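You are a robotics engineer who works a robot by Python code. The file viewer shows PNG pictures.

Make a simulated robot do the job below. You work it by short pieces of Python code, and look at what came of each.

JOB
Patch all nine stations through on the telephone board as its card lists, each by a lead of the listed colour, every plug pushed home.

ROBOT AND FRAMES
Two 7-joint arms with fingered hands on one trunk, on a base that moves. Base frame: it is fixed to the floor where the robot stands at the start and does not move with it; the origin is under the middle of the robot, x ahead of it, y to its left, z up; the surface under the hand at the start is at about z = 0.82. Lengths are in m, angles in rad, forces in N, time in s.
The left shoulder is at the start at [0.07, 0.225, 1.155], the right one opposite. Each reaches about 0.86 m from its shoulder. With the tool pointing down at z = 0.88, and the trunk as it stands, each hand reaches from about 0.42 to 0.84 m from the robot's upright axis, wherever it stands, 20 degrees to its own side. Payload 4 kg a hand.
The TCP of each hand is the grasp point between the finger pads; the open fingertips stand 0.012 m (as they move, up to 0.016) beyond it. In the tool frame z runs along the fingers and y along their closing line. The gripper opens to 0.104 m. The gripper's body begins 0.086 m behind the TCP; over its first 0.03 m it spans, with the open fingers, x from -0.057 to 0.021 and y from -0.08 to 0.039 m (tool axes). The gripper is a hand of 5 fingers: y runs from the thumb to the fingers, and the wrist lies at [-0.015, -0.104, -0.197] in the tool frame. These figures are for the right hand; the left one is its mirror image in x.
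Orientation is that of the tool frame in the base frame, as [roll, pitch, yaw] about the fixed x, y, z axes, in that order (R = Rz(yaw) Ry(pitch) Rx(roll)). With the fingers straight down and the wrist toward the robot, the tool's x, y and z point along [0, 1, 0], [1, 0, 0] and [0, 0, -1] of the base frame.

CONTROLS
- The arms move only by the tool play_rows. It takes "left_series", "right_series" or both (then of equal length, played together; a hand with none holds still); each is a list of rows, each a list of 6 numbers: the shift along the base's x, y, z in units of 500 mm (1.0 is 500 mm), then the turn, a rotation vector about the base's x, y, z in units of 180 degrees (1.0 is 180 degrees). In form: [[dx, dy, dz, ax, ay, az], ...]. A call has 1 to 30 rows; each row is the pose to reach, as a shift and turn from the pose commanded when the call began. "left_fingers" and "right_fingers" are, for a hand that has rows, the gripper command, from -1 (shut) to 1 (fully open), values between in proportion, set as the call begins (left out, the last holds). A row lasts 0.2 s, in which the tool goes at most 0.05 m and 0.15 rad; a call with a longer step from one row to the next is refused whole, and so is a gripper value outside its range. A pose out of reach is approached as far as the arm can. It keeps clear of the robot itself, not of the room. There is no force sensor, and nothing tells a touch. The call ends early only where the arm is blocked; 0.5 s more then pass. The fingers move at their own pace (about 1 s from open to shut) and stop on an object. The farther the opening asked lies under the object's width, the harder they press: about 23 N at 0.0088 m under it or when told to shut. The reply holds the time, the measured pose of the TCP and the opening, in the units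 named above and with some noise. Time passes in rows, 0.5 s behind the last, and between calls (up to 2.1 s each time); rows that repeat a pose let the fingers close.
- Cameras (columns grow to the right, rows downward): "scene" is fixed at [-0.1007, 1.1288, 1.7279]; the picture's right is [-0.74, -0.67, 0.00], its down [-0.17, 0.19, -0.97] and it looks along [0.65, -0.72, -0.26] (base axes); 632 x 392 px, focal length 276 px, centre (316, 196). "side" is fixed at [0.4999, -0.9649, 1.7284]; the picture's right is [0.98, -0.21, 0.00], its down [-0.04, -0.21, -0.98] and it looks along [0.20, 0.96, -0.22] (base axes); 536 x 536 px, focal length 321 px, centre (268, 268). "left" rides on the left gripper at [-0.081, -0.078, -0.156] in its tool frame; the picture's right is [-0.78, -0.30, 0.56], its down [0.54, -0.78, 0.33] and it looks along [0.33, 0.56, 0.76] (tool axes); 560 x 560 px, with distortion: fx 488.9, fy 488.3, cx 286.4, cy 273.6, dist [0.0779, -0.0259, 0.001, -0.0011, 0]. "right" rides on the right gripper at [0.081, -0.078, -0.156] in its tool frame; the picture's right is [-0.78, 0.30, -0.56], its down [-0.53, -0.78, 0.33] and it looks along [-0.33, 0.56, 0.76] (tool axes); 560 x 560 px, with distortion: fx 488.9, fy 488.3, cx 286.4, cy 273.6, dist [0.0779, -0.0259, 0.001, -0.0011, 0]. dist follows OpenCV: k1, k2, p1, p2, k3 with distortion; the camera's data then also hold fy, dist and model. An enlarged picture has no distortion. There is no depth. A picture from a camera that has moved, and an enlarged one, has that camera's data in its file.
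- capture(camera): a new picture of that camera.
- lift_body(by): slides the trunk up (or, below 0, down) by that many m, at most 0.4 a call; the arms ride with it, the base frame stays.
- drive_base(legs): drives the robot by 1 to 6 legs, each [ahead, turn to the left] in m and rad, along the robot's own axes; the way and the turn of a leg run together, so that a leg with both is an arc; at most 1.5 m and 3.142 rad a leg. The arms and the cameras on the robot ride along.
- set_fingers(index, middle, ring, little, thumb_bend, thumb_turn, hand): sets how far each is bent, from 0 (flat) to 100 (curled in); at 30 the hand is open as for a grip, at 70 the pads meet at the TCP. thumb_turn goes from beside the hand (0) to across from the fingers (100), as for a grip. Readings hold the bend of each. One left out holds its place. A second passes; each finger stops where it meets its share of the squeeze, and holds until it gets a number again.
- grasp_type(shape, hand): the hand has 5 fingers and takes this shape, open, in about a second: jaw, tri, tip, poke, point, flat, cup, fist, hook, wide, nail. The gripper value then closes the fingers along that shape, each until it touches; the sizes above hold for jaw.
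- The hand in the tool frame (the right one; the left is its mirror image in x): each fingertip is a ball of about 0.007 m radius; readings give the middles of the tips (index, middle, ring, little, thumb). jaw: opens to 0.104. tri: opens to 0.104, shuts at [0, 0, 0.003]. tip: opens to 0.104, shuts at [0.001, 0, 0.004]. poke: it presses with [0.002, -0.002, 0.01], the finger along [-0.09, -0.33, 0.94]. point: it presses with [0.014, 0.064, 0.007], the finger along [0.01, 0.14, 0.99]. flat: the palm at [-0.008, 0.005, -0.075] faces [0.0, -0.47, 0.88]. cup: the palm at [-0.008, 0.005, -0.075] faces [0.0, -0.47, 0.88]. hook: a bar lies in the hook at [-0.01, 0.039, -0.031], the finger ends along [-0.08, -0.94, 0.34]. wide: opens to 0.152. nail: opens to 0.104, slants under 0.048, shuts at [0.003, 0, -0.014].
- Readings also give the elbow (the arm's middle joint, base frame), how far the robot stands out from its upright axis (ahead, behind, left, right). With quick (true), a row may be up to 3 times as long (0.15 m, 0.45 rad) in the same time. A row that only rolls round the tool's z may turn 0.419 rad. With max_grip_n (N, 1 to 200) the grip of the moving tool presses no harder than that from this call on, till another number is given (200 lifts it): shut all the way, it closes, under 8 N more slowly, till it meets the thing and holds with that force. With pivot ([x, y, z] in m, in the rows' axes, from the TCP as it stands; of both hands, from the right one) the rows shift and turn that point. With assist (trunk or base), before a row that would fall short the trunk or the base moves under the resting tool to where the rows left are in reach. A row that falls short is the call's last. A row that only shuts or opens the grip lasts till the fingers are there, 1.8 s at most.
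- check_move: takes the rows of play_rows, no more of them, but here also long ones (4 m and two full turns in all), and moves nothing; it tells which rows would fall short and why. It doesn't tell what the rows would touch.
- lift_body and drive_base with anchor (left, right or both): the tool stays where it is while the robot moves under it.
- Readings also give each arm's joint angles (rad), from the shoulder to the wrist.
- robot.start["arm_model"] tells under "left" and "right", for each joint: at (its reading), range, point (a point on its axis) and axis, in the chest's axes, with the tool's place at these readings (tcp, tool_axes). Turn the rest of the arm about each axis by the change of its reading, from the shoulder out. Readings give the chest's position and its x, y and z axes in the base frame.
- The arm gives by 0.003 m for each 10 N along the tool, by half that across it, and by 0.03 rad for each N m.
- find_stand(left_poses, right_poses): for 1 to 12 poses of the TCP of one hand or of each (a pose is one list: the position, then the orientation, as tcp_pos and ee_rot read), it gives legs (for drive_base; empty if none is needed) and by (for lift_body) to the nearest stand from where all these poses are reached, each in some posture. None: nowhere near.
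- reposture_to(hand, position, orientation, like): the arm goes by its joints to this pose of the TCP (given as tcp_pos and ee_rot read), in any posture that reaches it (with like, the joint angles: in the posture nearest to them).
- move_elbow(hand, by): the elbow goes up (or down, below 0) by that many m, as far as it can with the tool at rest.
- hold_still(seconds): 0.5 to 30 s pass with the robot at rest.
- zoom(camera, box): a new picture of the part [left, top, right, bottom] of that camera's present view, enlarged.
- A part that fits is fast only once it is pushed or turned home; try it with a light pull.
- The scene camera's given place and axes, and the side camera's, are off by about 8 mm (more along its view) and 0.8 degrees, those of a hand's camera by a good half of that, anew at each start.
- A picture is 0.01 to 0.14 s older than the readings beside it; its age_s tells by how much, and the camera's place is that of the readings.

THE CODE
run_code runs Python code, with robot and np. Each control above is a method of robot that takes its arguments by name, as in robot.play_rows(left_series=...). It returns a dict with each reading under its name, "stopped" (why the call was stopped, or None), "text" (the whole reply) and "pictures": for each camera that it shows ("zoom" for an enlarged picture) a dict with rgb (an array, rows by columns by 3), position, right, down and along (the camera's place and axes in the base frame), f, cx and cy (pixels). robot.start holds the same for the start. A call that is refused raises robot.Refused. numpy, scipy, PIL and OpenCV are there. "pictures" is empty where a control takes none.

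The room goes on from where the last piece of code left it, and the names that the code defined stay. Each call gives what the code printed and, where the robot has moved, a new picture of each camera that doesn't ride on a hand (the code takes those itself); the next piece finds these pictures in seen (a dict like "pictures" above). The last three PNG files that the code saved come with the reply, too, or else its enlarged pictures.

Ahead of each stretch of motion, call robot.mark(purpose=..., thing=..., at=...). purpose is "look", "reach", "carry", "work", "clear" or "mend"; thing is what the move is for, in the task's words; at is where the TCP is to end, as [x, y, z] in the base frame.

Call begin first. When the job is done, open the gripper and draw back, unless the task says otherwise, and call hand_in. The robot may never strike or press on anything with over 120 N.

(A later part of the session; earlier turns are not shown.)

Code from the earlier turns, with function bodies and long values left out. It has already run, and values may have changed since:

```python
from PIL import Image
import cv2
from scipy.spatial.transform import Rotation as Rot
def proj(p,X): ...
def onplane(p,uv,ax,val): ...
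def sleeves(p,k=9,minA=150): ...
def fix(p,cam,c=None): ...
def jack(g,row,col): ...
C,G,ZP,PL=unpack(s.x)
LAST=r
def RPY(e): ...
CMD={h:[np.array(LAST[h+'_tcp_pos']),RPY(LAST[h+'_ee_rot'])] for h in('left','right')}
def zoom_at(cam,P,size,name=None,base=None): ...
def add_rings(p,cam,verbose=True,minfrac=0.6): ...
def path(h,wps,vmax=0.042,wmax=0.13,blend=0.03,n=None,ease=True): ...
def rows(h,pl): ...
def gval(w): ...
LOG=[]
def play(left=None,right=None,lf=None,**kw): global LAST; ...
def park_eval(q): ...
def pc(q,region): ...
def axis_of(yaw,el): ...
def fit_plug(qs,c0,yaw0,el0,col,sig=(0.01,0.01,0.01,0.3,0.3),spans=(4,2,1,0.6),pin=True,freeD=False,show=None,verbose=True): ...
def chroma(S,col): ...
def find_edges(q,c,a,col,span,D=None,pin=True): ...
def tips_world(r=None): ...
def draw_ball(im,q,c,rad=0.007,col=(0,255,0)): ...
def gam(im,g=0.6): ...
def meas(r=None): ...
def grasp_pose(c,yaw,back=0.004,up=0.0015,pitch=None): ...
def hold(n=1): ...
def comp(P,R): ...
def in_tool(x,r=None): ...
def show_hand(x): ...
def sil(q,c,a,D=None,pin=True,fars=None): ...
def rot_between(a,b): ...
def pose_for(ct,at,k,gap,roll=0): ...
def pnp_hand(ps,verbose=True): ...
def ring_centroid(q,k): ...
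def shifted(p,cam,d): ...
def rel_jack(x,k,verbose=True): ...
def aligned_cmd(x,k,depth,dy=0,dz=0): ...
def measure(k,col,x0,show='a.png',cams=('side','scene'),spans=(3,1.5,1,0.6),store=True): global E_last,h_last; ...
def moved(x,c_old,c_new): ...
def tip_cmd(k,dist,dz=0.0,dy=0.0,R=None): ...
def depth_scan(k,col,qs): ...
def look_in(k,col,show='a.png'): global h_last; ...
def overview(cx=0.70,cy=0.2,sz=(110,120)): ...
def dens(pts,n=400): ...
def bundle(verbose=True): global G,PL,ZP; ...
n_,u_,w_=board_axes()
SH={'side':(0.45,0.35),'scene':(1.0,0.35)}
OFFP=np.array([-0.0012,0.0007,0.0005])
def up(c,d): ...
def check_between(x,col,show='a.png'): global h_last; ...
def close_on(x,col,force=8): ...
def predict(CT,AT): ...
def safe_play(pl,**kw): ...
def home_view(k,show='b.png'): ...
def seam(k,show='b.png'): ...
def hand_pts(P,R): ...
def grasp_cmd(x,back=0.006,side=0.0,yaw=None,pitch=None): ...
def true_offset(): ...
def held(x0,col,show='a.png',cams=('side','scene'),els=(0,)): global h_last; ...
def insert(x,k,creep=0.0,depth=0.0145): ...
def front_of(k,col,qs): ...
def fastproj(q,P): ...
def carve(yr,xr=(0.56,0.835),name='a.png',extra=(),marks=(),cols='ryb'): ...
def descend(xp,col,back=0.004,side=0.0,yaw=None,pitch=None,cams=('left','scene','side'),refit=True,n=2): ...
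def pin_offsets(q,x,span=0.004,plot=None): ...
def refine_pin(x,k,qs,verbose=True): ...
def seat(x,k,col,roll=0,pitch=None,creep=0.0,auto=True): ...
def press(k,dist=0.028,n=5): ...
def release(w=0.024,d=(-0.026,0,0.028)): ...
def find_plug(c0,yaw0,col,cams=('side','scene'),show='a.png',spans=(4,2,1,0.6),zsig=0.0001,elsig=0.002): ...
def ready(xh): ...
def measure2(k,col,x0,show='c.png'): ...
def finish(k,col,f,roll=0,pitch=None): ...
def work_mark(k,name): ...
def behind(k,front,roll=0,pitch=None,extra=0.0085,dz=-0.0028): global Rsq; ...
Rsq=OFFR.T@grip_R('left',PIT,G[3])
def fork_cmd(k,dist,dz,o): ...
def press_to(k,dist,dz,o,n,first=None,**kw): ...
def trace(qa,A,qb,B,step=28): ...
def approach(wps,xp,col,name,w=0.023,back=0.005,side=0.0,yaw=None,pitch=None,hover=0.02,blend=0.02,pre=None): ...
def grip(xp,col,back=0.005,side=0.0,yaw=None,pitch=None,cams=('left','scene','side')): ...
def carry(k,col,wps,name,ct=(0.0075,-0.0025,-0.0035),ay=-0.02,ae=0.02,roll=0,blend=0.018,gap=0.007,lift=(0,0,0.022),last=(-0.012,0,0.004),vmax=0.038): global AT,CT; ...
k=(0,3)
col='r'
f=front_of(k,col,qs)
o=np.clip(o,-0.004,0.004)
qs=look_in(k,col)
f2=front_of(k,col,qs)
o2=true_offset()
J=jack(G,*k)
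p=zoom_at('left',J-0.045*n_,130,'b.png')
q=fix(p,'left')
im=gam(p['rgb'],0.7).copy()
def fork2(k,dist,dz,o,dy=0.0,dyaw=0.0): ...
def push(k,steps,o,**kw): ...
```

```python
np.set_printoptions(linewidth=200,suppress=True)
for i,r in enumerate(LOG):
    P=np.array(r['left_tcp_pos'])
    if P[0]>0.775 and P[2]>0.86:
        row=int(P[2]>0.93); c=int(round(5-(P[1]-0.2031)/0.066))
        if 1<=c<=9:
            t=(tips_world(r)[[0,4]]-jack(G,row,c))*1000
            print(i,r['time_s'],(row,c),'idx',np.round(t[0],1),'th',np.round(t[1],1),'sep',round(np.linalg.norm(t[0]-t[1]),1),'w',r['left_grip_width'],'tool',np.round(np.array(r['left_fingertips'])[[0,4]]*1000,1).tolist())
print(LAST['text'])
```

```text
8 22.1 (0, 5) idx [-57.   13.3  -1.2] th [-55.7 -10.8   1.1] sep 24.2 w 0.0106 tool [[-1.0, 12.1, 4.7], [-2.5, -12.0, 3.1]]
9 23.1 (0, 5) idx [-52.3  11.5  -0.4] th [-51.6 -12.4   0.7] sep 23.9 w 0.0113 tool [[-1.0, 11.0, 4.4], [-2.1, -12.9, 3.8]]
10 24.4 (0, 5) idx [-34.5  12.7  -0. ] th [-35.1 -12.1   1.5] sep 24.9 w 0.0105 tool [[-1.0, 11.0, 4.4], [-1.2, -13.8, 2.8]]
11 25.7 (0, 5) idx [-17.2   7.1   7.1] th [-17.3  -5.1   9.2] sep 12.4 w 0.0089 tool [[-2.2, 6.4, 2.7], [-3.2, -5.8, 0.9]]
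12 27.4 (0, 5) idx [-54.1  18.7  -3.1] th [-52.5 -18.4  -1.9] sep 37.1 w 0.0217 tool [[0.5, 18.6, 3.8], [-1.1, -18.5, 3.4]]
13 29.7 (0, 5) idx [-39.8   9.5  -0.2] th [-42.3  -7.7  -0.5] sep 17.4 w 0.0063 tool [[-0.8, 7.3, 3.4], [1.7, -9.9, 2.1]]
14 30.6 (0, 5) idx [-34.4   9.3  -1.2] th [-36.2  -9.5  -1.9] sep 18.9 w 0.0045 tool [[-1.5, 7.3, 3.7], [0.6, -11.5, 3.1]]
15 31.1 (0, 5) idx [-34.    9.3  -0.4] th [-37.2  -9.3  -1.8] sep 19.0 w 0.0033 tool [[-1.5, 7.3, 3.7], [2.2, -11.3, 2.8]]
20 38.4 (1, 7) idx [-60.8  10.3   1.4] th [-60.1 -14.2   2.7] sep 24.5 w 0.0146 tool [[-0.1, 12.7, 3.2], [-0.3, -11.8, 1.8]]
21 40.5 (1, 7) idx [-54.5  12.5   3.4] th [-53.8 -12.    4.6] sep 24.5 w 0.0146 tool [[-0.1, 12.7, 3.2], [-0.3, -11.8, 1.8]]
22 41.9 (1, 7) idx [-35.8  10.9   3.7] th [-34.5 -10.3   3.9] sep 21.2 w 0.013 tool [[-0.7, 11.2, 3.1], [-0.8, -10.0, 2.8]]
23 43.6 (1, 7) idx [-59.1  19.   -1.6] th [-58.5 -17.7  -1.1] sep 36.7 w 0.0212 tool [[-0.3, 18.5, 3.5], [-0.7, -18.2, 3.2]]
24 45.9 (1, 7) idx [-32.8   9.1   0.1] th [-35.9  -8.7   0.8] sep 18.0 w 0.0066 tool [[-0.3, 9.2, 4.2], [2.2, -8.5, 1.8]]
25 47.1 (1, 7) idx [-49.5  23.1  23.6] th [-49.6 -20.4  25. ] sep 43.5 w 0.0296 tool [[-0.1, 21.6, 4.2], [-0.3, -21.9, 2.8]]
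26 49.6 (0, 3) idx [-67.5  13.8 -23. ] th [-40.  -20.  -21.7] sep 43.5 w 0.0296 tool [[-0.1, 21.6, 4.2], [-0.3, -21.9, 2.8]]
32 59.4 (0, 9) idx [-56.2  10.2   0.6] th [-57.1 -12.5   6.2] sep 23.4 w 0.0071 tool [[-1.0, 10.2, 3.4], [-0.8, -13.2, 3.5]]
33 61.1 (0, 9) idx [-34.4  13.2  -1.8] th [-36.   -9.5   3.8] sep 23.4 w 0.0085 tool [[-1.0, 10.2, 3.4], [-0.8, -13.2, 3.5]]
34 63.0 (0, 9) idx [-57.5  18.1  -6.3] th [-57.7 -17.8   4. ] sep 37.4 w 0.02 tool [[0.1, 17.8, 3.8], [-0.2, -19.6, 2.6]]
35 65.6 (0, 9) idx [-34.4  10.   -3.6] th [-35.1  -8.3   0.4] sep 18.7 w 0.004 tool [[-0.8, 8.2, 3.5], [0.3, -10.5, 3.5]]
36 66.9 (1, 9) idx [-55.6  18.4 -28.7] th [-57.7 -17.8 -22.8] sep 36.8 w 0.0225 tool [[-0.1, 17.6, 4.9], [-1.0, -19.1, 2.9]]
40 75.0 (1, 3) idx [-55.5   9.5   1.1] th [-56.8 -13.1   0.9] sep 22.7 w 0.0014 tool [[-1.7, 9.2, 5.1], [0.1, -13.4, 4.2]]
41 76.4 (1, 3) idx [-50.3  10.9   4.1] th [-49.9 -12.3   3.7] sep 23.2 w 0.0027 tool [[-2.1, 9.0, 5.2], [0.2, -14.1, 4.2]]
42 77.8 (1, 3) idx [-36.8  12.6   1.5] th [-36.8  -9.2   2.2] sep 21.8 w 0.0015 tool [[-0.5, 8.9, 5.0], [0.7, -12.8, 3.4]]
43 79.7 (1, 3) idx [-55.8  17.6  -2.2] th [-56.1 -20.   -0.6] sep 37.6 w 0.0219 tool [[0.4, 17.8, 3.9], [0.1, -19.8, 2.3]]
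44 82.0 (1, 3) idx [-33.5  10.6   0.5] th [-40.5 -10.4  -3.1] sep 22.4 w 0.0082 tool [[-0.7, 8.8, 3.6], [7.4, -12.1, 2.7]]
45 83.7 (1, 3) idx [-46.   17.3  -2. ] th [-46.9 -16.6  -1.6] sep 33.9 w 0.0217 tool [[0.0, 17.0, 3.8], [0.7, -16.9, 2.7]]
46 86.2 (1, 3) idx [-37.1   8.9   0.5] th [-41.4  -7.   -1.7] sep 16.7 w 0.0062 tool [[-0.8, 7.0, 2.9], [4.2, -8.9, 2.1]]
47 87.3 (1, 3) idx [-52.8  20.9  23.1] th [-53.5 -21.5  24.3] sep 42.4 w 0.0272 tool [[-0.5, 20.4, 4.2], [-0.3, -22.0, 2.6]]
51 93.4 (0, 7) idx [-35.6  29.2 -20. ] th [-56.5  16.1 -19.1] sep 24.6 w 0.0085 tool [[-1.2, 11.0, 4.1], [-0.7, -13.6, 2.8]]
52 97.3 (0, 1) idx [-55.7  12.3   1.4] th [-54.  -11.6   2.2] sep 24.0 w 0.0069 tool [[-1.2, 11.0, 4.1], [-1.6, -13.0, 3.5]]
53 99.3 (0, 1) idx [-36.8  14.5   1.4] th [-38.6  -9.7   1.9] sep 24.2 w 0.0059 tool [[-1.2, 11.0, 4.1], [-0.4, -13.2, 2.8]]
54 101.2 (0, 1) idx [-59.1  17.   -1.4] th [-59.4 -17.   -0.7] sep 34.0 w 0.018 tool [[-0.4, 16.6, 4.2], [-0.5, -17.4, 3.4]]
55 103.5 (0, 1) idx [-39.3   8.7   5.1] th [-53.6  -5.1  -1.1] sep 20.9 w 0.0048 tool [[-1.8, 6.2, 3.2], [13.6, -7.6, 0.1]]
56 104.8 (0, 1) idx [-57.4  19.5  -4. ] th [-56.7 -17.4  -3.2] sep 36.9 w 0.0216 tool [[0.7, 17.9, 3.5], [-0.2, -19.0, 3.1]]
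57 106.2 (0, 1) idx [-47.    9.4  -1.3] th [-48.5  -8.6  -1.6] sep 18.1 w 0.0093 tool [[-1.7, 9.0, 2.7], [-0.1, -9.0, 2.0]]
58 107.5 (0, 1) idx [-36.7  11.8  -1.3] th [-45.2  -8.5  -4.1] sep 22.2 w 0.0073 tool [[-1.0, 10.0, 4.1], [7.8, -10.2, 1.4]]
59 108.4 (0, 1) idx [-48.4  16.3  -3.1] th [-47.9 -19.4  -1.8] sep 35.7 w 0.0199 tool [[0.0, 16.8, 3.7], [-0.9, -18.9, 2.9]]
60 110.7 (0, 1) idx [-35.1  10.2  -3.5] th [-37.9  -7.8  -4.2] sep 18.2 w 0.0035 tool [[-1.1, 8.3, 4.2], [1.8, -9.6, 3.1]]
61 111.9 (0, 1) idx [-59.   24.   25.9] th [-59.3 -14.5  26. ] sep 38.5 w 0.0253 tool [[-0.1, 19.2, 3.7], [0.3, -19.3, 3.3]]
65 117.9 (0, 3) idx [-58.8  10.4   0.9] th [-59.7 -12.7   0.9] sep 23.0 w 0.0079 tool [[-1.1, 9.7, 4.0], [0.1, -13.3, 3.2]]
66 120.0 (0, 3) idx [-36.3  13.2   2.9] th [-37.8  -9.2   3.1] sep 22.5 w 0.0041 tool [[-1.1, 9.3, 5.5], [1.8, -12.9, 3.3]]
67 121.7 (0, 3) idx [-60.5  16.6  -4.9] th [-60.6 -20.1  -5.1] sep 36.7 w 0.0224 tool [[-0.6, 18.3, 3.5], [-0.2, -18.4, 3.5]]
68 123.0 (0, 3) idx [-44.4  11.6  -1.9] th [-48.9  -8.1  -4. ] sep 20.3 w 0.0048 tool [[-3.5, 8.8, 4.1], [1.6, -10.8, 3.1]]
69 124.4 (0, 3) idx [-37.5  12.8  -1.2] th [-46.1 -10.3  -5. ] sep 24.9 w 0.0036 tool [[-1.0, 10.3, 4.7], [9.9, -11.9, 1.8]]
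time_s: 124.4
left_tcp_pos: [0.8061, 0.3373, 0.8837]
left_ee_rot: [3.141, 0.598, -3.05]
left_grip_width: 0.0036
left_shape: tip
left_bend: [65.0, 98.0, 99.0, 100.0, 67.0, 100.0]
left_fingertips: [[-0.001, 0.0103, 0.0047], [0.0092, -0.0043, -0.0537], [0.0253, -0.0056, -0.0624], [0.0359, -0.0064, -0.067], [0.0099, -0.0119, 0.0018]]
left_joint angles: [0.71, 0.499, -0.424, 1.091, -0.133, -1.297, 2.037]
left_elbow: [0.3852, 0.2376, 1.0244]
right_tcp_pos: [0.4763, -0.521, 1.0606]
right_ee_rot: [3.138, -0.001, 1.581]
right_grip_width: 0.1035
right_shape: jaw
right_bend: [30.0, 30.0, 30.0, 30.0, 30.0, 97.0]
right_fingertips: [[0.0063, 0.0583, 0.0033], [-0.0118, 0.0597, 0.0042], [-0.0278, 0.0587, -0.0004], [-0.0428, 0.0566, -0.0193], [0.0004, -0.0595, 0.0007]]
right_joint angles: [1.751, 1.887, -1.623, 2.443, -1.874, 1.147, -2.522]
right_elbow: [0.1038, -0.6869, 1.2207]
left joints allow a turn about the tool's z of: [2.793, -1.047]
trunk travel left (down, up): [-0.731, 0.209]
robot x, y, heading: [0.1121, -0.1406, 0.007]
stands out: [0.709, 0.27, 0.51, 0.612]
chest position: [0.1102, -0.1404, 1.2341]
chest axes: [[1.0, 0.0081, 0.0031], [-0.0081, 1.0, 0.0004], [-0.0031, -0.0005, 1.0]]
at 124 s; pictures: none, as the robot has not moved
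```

```python
f=front_of(k,col,look_in(k,col)); print(f)
robot.mark(purpose='mend',thing='red plug in LINE 3, finger slipped',at=(jack(G,*k)+[-0.036,0,0.0]).tolist())
f=f or 0.012
tg=fork_cmd(k,f+0.0405,-0.0028,o)
play(left=path('left',[tg],n=2),lf=gval(0.016))
o=np.clip(true_offset(),-0.004,0.004); print(np.round(o*1000,1))
print(np.round((tips_world()[[0,4]]-jack(G,*k))*1000,1).tolist())
```

```text
left [(np.float64(60.7), np.float64(52.0)), (np.float64(43.2), np.float64(11.2)), (np.float64(3.0), np.float64(-0.0))]; side [(np.float64(74.2), np.float64(60.2)), (np.float64(42.7), np.float64(12.5)), (np.float64(3.0), np.float64(-0.0))]; scene [(np.float64(64.2), np.float64(60.5)), (np.float64(17.2), np.float64(-0.0))]; 
0.011249999999999954
t 125.3 stopped None tcp [0.7914 0.3375 0.8791] err mm [-1.4  1.5 -2.3] mrad [-3. -1.  4.] w 0.0154 q [0.61, 0.56, -0.39, 1.23, -0.08, -1.27, 1.99] chest z 1.2347
pnp [(0, 1), (1, 2), (0, 3), (0, 3), (0, 4), (0, 3), (1, 3)] [ 1.2  1.5 -0.4 -0.9 -0.3  0.5] res px 0.9
[-1.8  2.4 -2.4]
[[-53.0, 17.8, -5.7], [-52.1, -13.2, -4.9]]
at 125 s; pictures: scene, side, a.png
```

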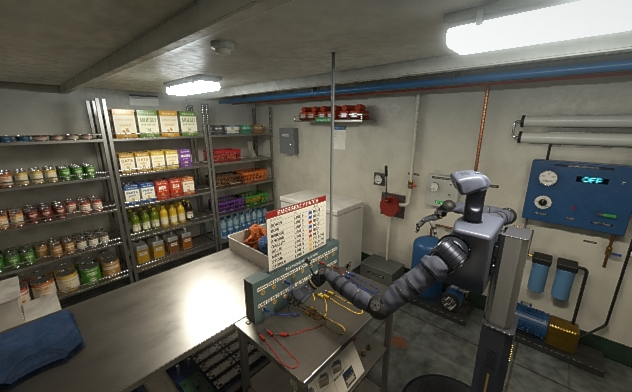

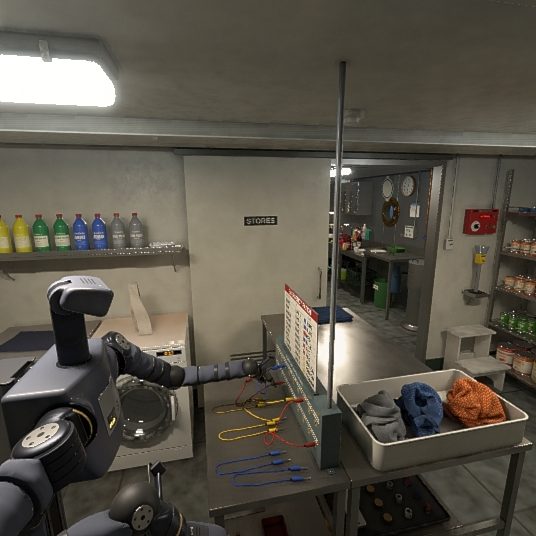

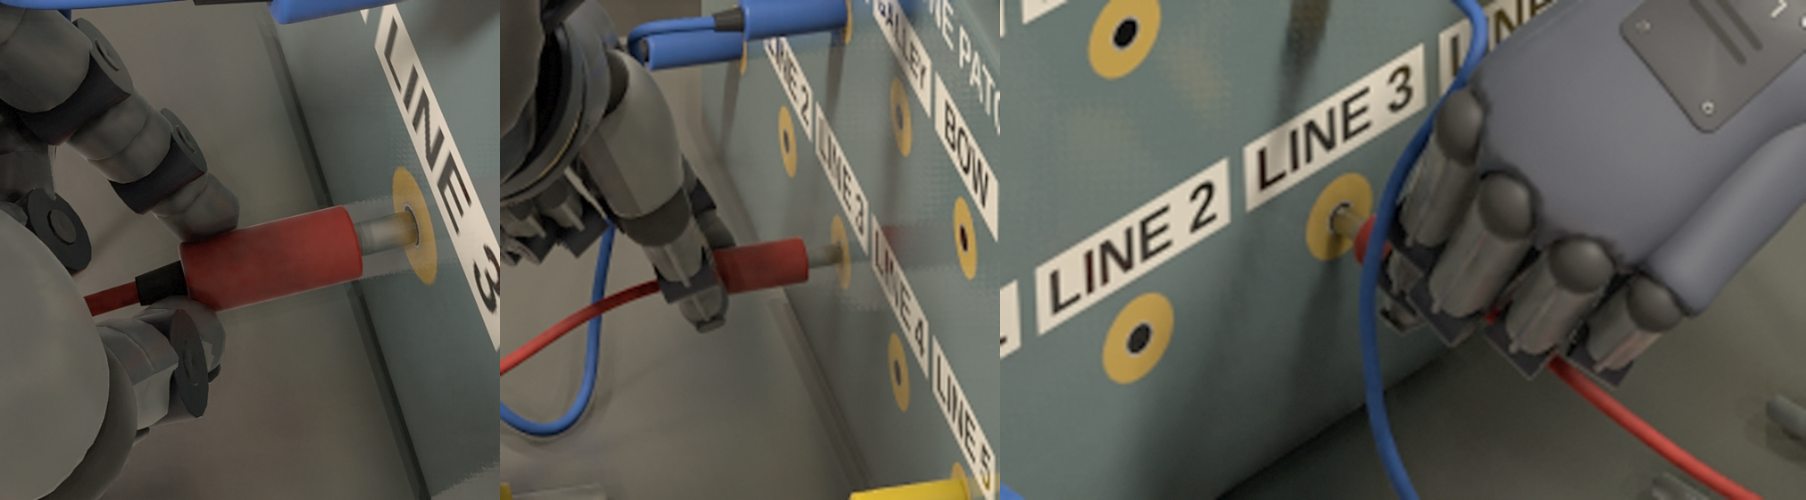

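```python
os_=[true_offset() for _ in range(2)]; print(np.round(np.array(os_)*1000,1))
qs=look_in(k,col); print(front_of(k,col,qs))
rs=[robot.check_move(left_series=[[0,0,0,0,0,0]]) for _ in range(1)]; print(rs[0].keys())
```

```text
pnp [(0, 1), (1, 2), (0, 3), (0, 3), (0, 4), (0, 3), (1, 3)] [ 1.2  1.4 -0.4 -0.9 -0.3  0.5] res px 0.9
pnp [(0, 1), (1, 2), (0, 3), (0, 3), (0, 4), (0, 3), (1, 3)] [ 1.2  1.5 -0.4 -0.9 -0.3  0.5] res px 0.9
[[-1.8  2.4 -2.4]
 [-1.8  2.4 -2.4]]
left [(np.float64(73.0), np.float64(53.2)), (np.float64(44.5), np.float64(11.5)), (np.float64(5.7), np.float64(-0.0))]; side [(np.float64(74.2), np.float64(69.0)), (np.float64(49.7), np.float64(12.2)), (np.float64(3.2), np.float64(-0.0))]; scene [(np.float64(31.0), np.float64(-0.0))]; 
0.011999999999999955
dict_keys(['stopped', 'text', 'every row is in reach', 'left fingertips at the last pose, as now bent (base frame)', 'pictures'])
at 125 s; pictures: scene, side, a.png
```

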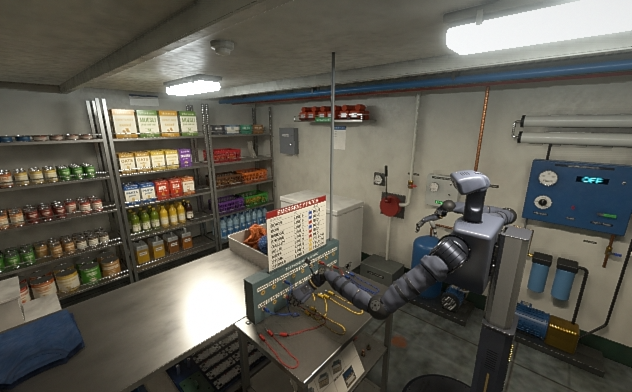

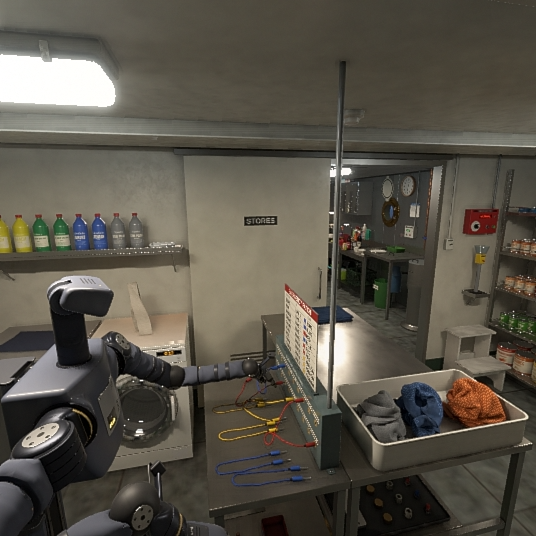

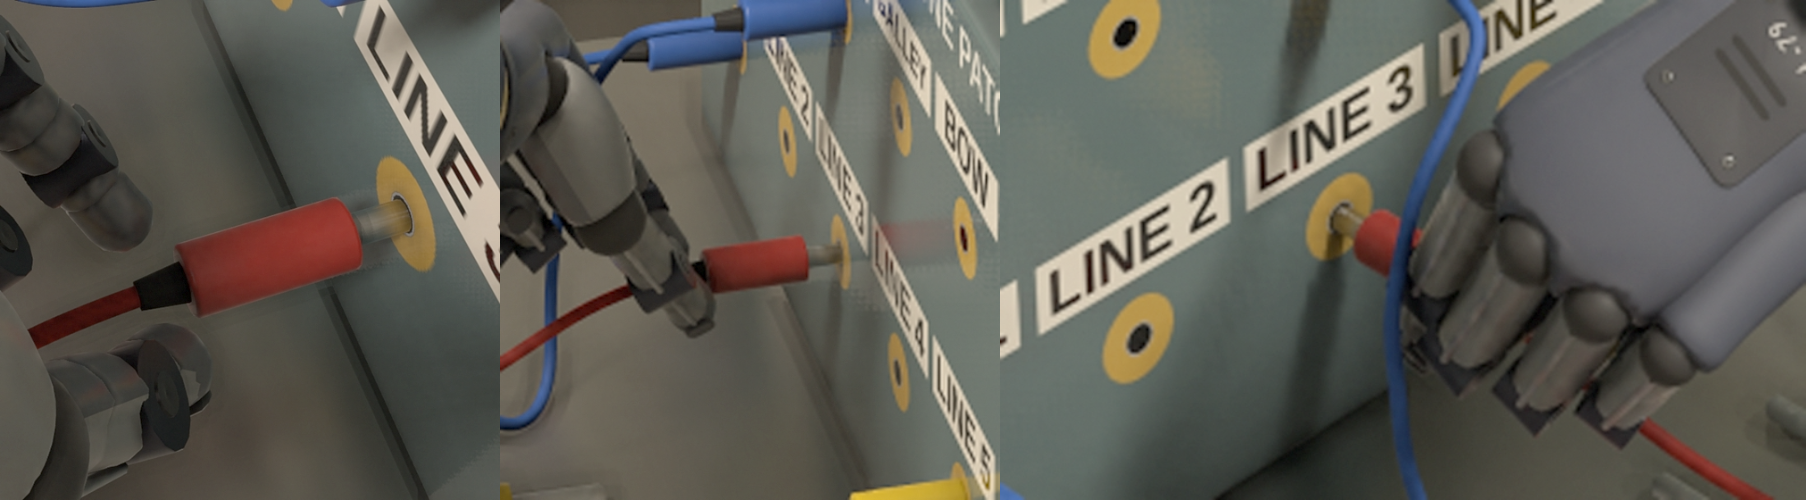

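```python
o=np.array([-0.0015,0.0020,-0.0021]); f=0.012
work_mark(k,'red plug home in LINE 3')
play(left=[fork_cmd(k,f+0.0400,-0.003,o)],lf=gval(0.009))
print(np.round((tips_world()[[0,4]]-jack(G,*k))*1000,1).tolist())
r=press_to(k,0.030,-0.0034,o,5,first=hold(1)[0],lf=gval(0.002),max_grip_n=23)
home_view(k,'b.png'); seam(k,'c.png')
```

```text
t 126.1 stopped None tcp [0.7924 0.3335 0.884 ] err mm [-0.8  0.1  0.7] mrad [-5. -0.  5.] w 0.013 q [0.62, 0.56, -0.39, 1.23, -0.08, -1.28, 1.99] chest z 1.2347
[[-51.7, 6.8, 0.8], [-52.3, -9.7, 1.5]]
t 127.9 stopped None tcp [0.8072 0.3354 0.8854] err mm [-8.   1.8  2.5] mrad [-1.  3.  5.] w 0.005 q [0.69, 0.54, -0.42, 1.13, -0.08, -1.24, 1.98] chest z 1.235
defl [-6.5 -0.2  4.6] tips [[-36.7, 7.3, 2.1], [-38.9, -8.6, 1.0]]
px/mm 15.4
at 128 s; pictures: scene, side, b.png, c.png
```

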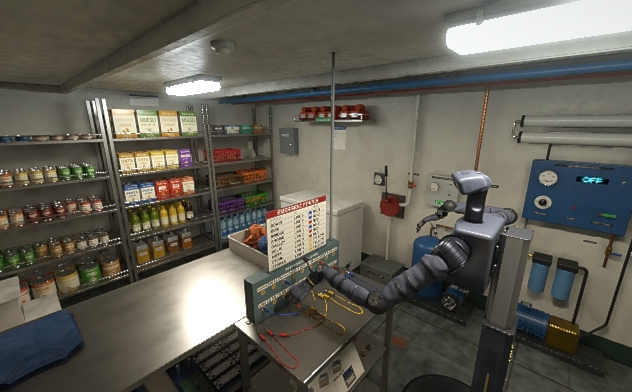

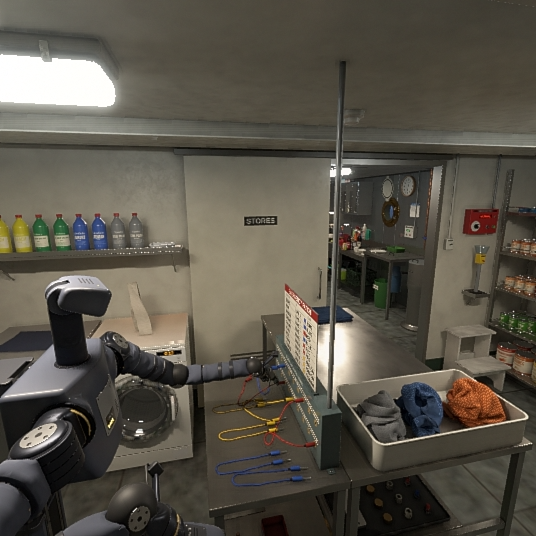

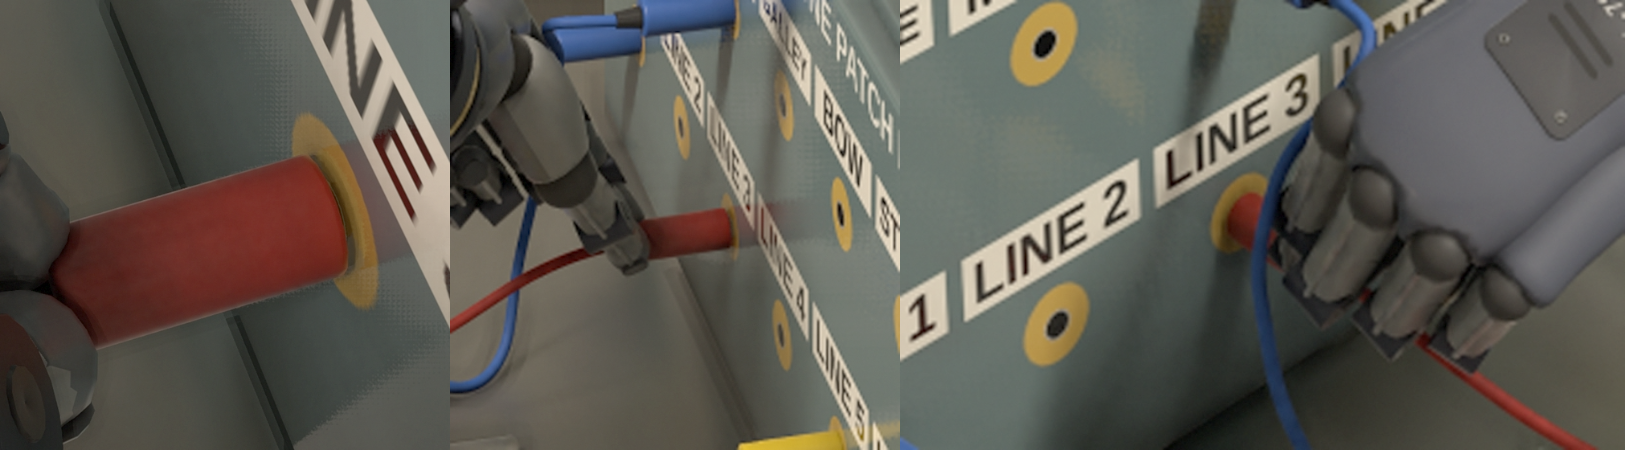

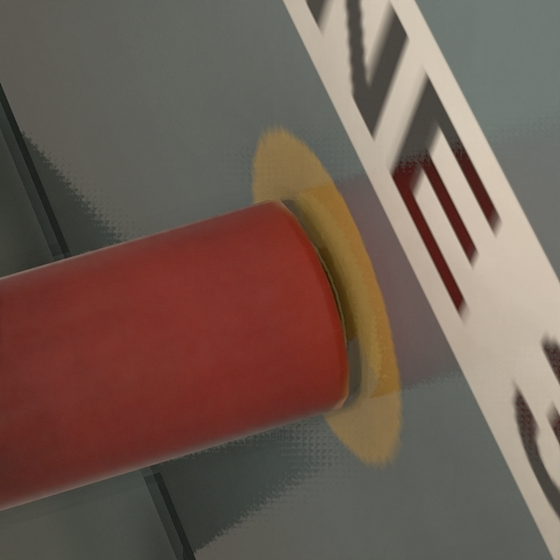

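```python
r=press_to(k,0.0275,-0.0046,o,1)
home_view(k,'b.png'); seam(k,'c.png')
```

```text
t 128.4 stopped None tcp [0.8092 0.3357 0.8869] err mm [-8.5  2.1  5.2] mrad [0. 3. 5.] w 0.005 q [0.7, 0.53, -0.43, 1.12, -0.08, -1.24, 1.98] chest z 1.2355
defl [-7.   0.1  7.3] tips [[-34.7, 7.6, 3.6], [-36.9, -8.3, 2.5]]
px/mm 15.5
at 128 s; pictures: scene, side, b.png, c.png
```

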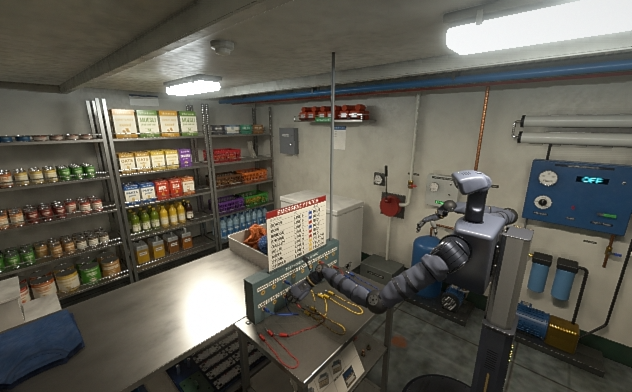

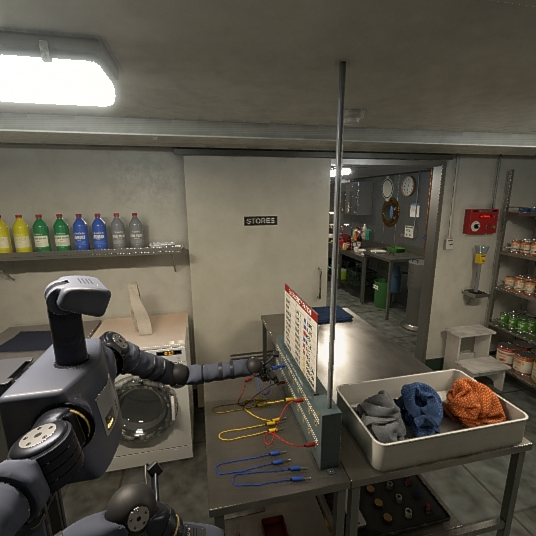

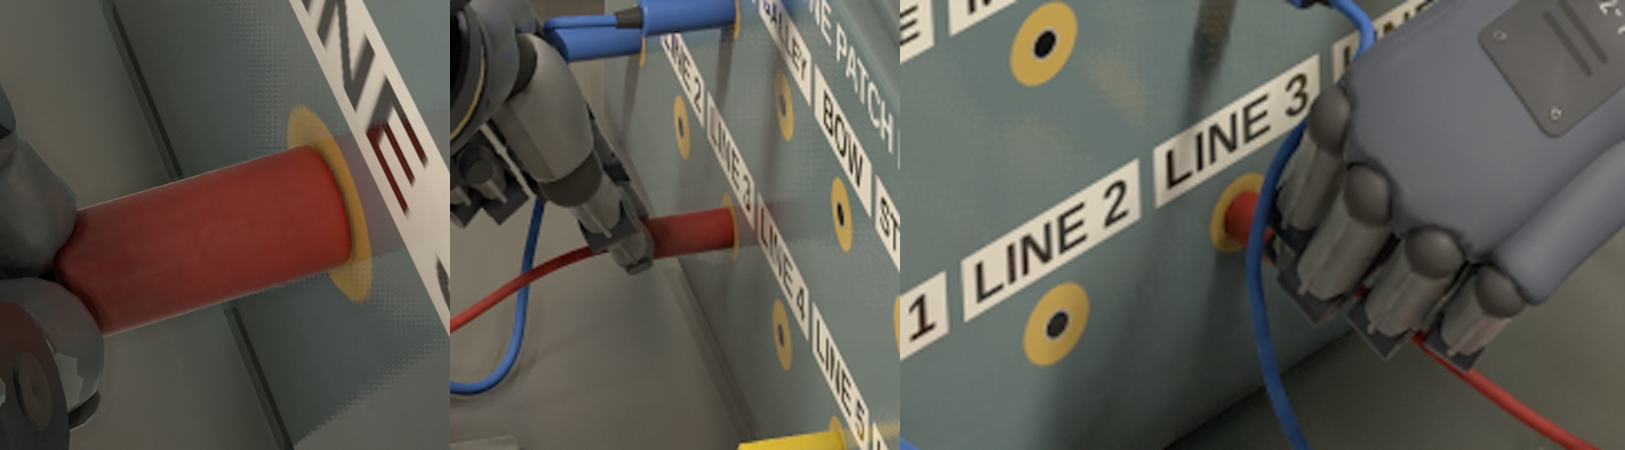

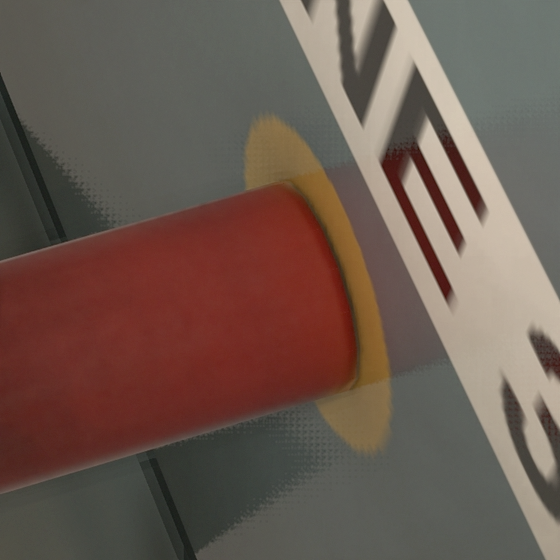

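```python
oa,ob=overview(0.70,0.40,(90,110))
for nm,p,cam in (('side',oa,'side'),('scene',ob,'scene')):
    q=shifted(p,cam,SH[cam])
    for s in sleeves(p,9,150):
        print(nm,s,np.round(onplane(q,s[1:3],2,ZP),4))
```

```text
side ('r', 248.7, 249.6, 519, 35.2, 14.5) [0.6948 0.4838 0.8291]
side ('r', 452.1, 268.1, 342, 25.2, 13.1) [0.8571 0.4194 0.8291]
side ('r', 530.3, 380.0, 227, 21.4, 10.6) [0.8777 0.2603 0.8291]
side ('y', 492.1, 370.5, 914, 46.0, 19.7) [0.8525 0.2778 0.8291]
side ('y', 313.4, 368.6, 392, 38.1, 10.0) [0.7192 0.3094 0.8291]
side ('y', 407.8, 385.5, 643, 79.3, 8.2) [0.7853 0.2736 0.8291]
side ('y', 324.8, 400.8, 818, 44.0, 18.6) [0.7205 0.269  0.8291]
side ('y', 332.8, 488.7, 557, 69.1, 8.4) [0.708  0.1721 0.8291]
side ('y', 392.1, 504.3, 1730, 74.6, 25.2) [0.745  0.1477 0.8291]
side ('y', 286.8, 532.3, 155, 24.0, 6.5) [0.6694 0.1358 0.8291]
side ('b', 445.1, 172.5, 666, 39.1, 16.6) [0.8895 0.5717 0.8291]
side ('b', 404.1, 183.6, 590, 34.0, 17.1) [0.8484 0.5607 0.8291]
scene ('r', 172.1, 274.7, 694, 37.1, 18.5) [0.7491 0.5107 0.8291]
scene ('r', 247.6, 287.2, 825, 43.4, 18.7) [0.6959 0.48   0.8291]
scene ('r', 297.0, 284.9, 242, 30.8, 7.8) [0.6697 0.4529 0.8291]
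scene ('r', 125.0, 302.1, 800, 37.2, 21.4) [0.753  0.5525 0.8291]
scene ('y', 521.5, 44.8, 440, 32.2, 13.5) [0.7397 0.0975 0.8291]
scene ('y', 479.3, 61.6, 919, 66.2, 15.3) [0.7521 0.1447 0.8291]
scene ('y', 412.3, 132.8, 233, 20.2, 11.3) [0.7279 0.2623 0.8291]
scene ('b', 149.1, 142.0, 520, 30.3, 16.9) [0.8887 0.4253 0.8291]
at 128 s; pictures: a.png, b.png
```

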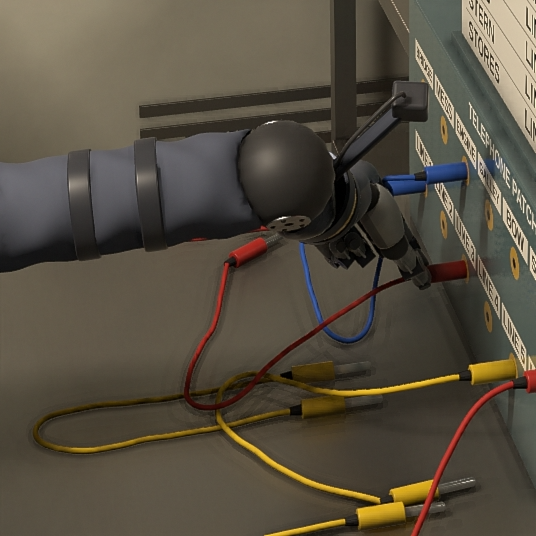

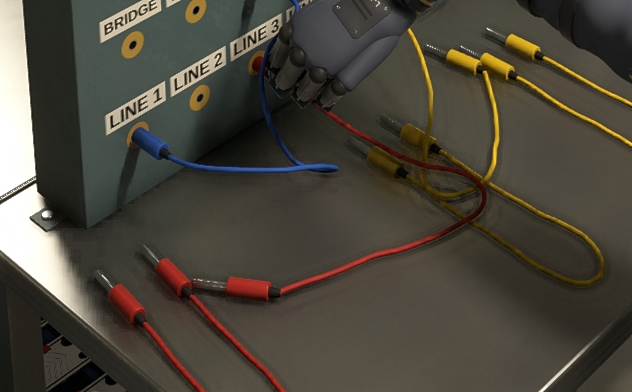

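```python
xp=find_plug([0.6955,0.481,ZP],0.75,'r'); print(xp)
for yaw in (0.55,0.65,0.75):
    g=grasp_cmd(xp,yaw=yaw)
    pl=path('left',[up(CMD['left'],[-0.03,0,0.03]),up(g,[0,0,0.05]),g])
    print(yaw,robot.check_move(left_series=rows('left',pl))['text'].split('\n')[0])
```

```text
plug [0.6942 0.4804 0.8288] yaw 0.577 el -0.010 sd mm [0.05 0.04 0.04] [0.003 0.002] n [79, 80] inl 107 
[ 0.6942  0.4804  0.8288  0.5767 -0.0101]
0.55 every row is in reach
0.65 every row is in reach
0.75 every row is in reach
at 128 s; pictures: scene, side, a.png
```

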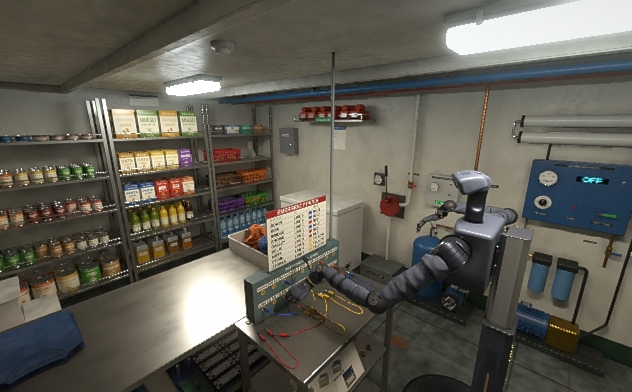

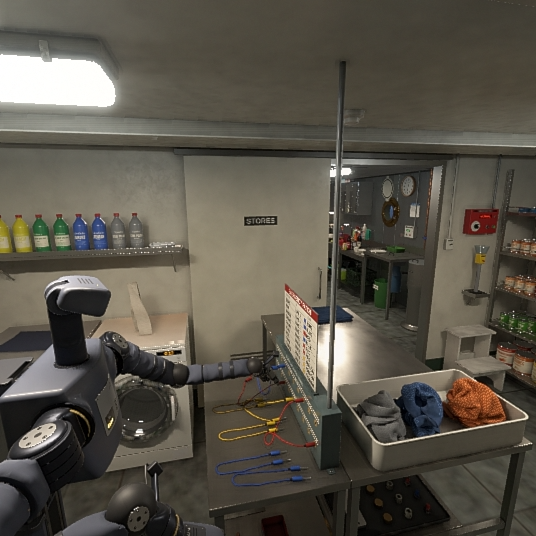

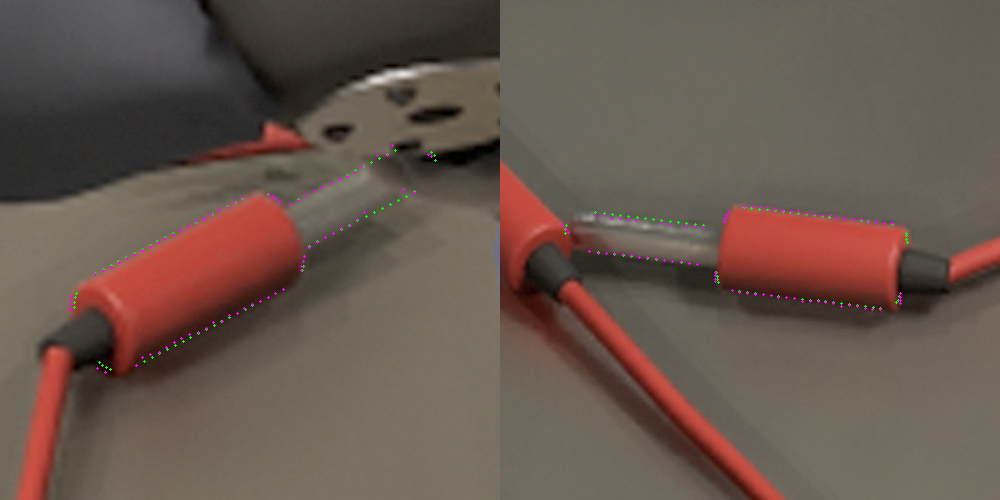

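```python
release(0.023,d=(-0.03,-0.002,0.022))
Rc=CMD['left'][1]; g=grasp_cmd(xp,yaw=0.60); Rm=Rot.from_matrix([Rc,g[1]]).mean(weights=[0.6,0.4]).as_matrix()
r=approach([(np.array([0.725,0.328,0.935]),Rc),(np.array([0.675,0.39,0.93]),Rm),[0.682,0.468,0.885]],xp,'r','red plug for BRIDGE',yaw=0.60)
oa,ob=overview(0.70,0.40,(90,110))
```

```text
t 129.6 stopped None tcp [0.7878 0.3349 0.9034] err mm [ 0.1  3.3 -0.3] mrad [-3. -0. -1.] w 0.023 q [0.62, 0.59, -0.39, 1.3, -0.05, -1.33, 1.97] chest z 1.2353
t 132.2 stopped None tcp [0.6878 0.4759 0.8508] err mm [-1.  -0.4  0.3] mrad [-1.  1. -3.] w 0.023 q [0.55, 0.64, -0.26, 1.1, -0.18, -1.48, 2.32] chest z 1.2347
at 132 s; pictures: scene, side, a.png, b.png
```

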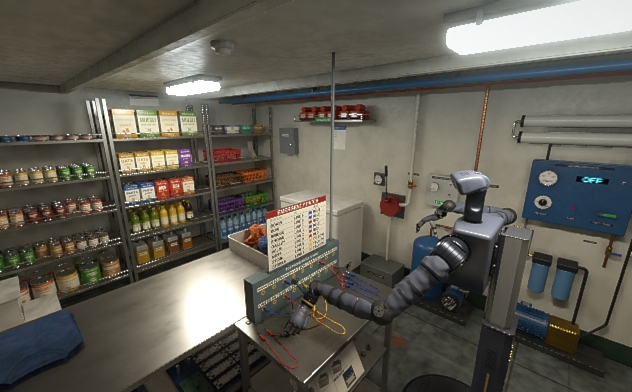

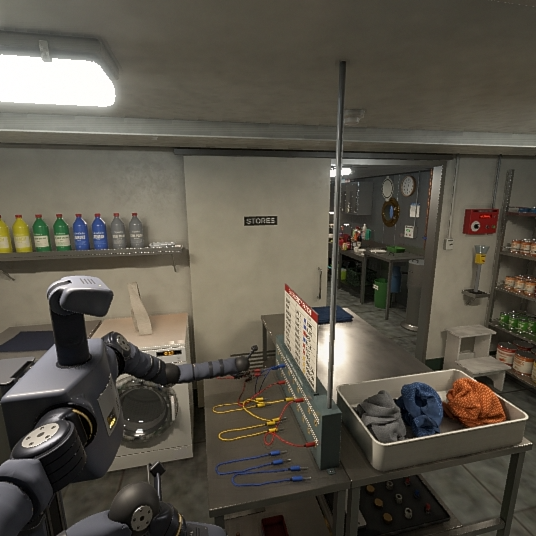

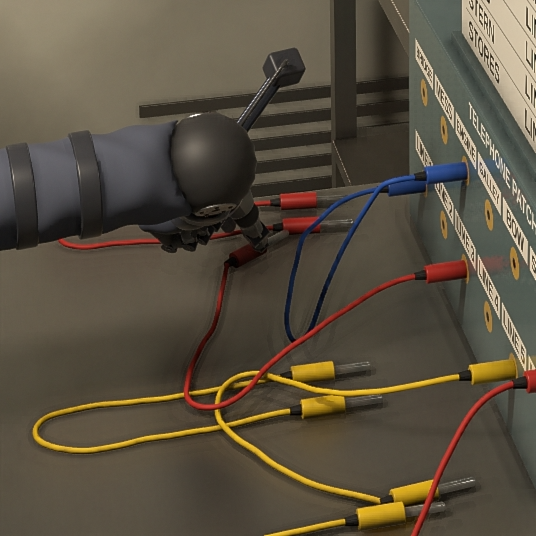

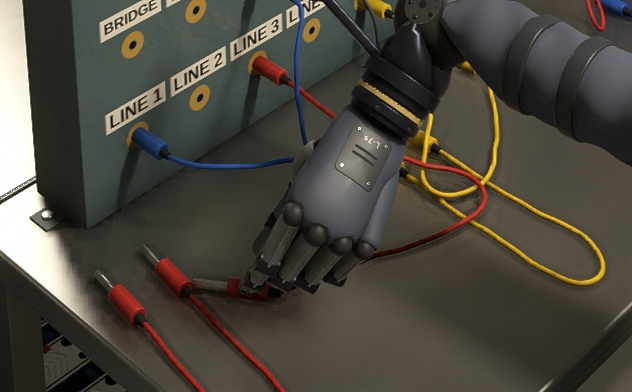

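```python
xh=grip(xp,'r',yaw=0.60,cams=('left','side'))
print(xh)
```

```text
pnp [] [0. 0. 0. 0. 0. 0.] res px None
offset [-1.  -0.4  0.3]
plug [0.6951 0.4794 0.8292] yaw 0.571 el 0.014 sd mm [0.03 0.04 0.07] [0.002 0.003] n [74, 56] inl 103 
t 132.9 stopped None tcp [0.6897 0.4765 0.8324] err mm [0.3 0.4 1.5] mrad [ 1.  2. -4.] w 0.0228 q [0.55, 0.62, -0.27, 1.03, -0.19, -1.42, 2.35] chest z 1.2348
[[0.6811 0.4936 0.8288]
 [0.703  0.4618 0.8303]]
in hand (fwd,left,up mm from TCP) [ 5.33 -0.17 -2.76] axis [ 1.    -0.007 -0.022] tipmid [ 2.6 -0.3 -2.8]
t 133.6 stopped None tcp [0.6886 0.476  0.8316] err mm [-0.8 -0.1  0.7] mrad [-1.  1. -5.] w 0.007 q [0.55, 0.61, -0.27, 1.04, -0.19, -1.42, 2.35] chest z 1.2347
[-0.0013, 0.0125, 0.0053] [-0.0018, -0.0139, 0.0039]
in hand (fwd,left,up mm from TCP) [ 6.93 -4.23 -2.01] axis [ 1.    -0.021  0.002] tipmid [ 3.9 -0.7 -2.9]
[ 0.6967  0.4764  0.8296  0.5737 -0.0007]
at 134 s; pictures: scene, side, b.png, a.png
```

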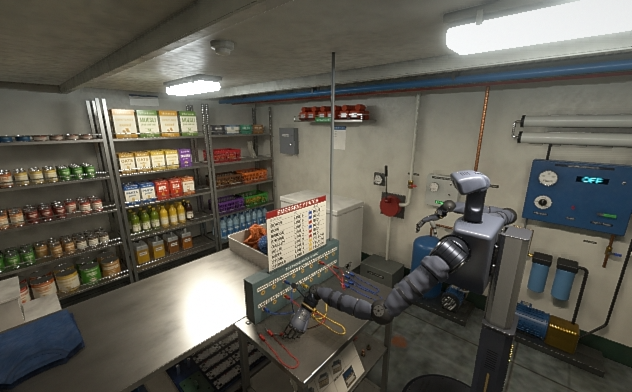

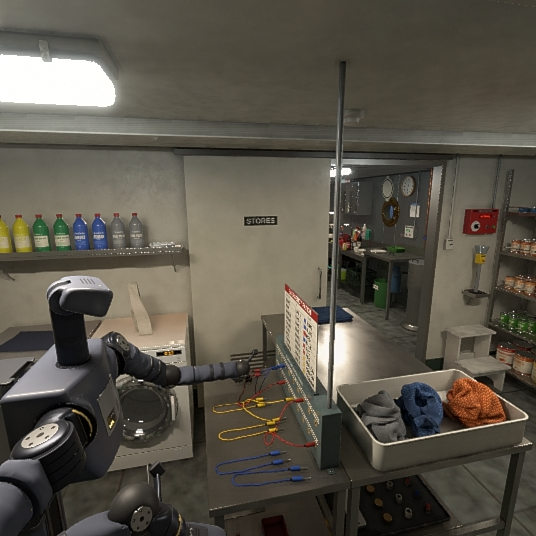

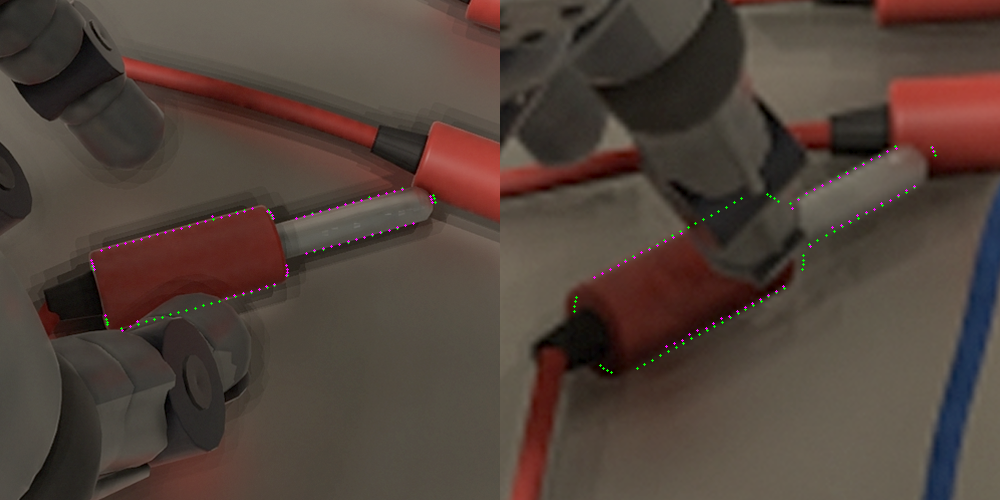

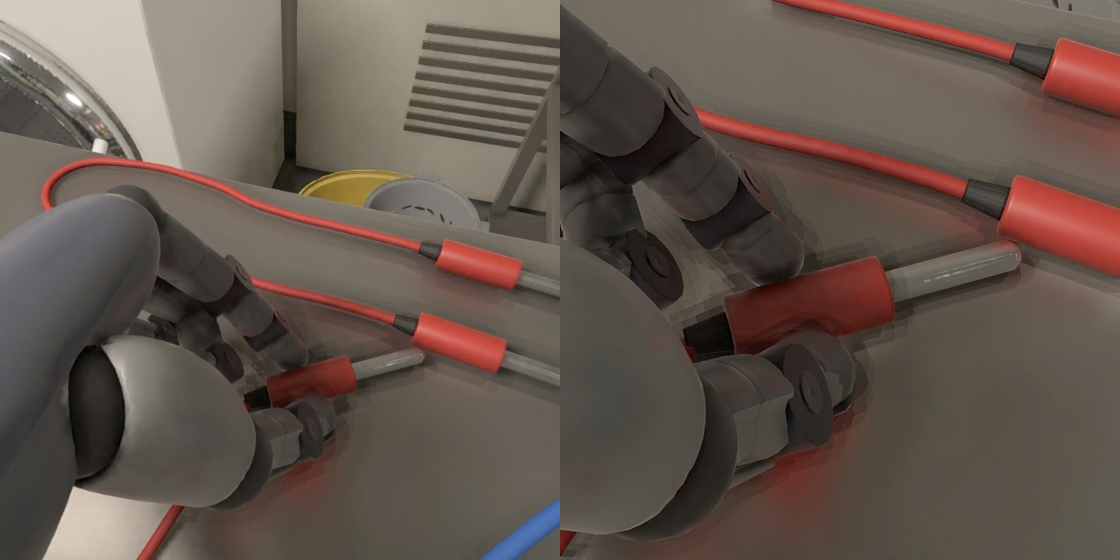

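```python
k=(1,1); col='r'
x=carry(k,col,[[0.705,0.470,0.925],[0.745,0.468,0.972]],'red plug to BRIDGE')
```

```text
t 136.1 stopped None tcp [0.7864 0.4683 0.9681] err mm [ 0.9  0.2 -1.5] mrad [ 2.  2. -2.] w 0.0082 q [0.77, 0.74, -0.3, 1.09, 0.12, -1.22, 1.71] chest z 1.2349
10 [-0.0007, 0.0118, 0.0046] [-0.001, -0.0118, 0.0028]
pnp [(0, 1), (1, 1), (0, 1), (1, 1), (1, 2)] [ 0.5 -0.3  0.4 -0.5 -0.7  1.5] res px 0.3
plug [0.7923 0.4665 0.9638] yaw -0.004 el -0.034 sd mm [0.03 0.04 0.08] [0.001 0.002] n [69, 58, 26] inl 126 
tip rel jack mm (in,left,up) [-6.58 -0.7  -4.25] yaw -0.014 el -0.034
pin refine mm [-0.05 -0.03] [0.001 0.   ] res [ 0.01  0.05 -0.05 -0.01 -0.48  0.02]
tip rel jack mm (in,left,up) [-6.58 -0.74 -4.27] yaw -0.013 el -0.034
pin refine mm [-0.05 -0.03] [0.001 0.   ] res [ 0.01  0.05 -0.05 -0.01 -0.48  0.02]
tip rel jack mm (in,left,up) [-6.58 -0.74 -4.27] yaw -0.013 el -0.034
in hand (fwd,left,up mm from TCP) [ 5.9  -2.03 -4.22] axis [ 0.999 -0.031 -0.01 ] tipmid [ 2.8  0.  -2.5]
at 136 s; pictures: scene, side, c.png
```

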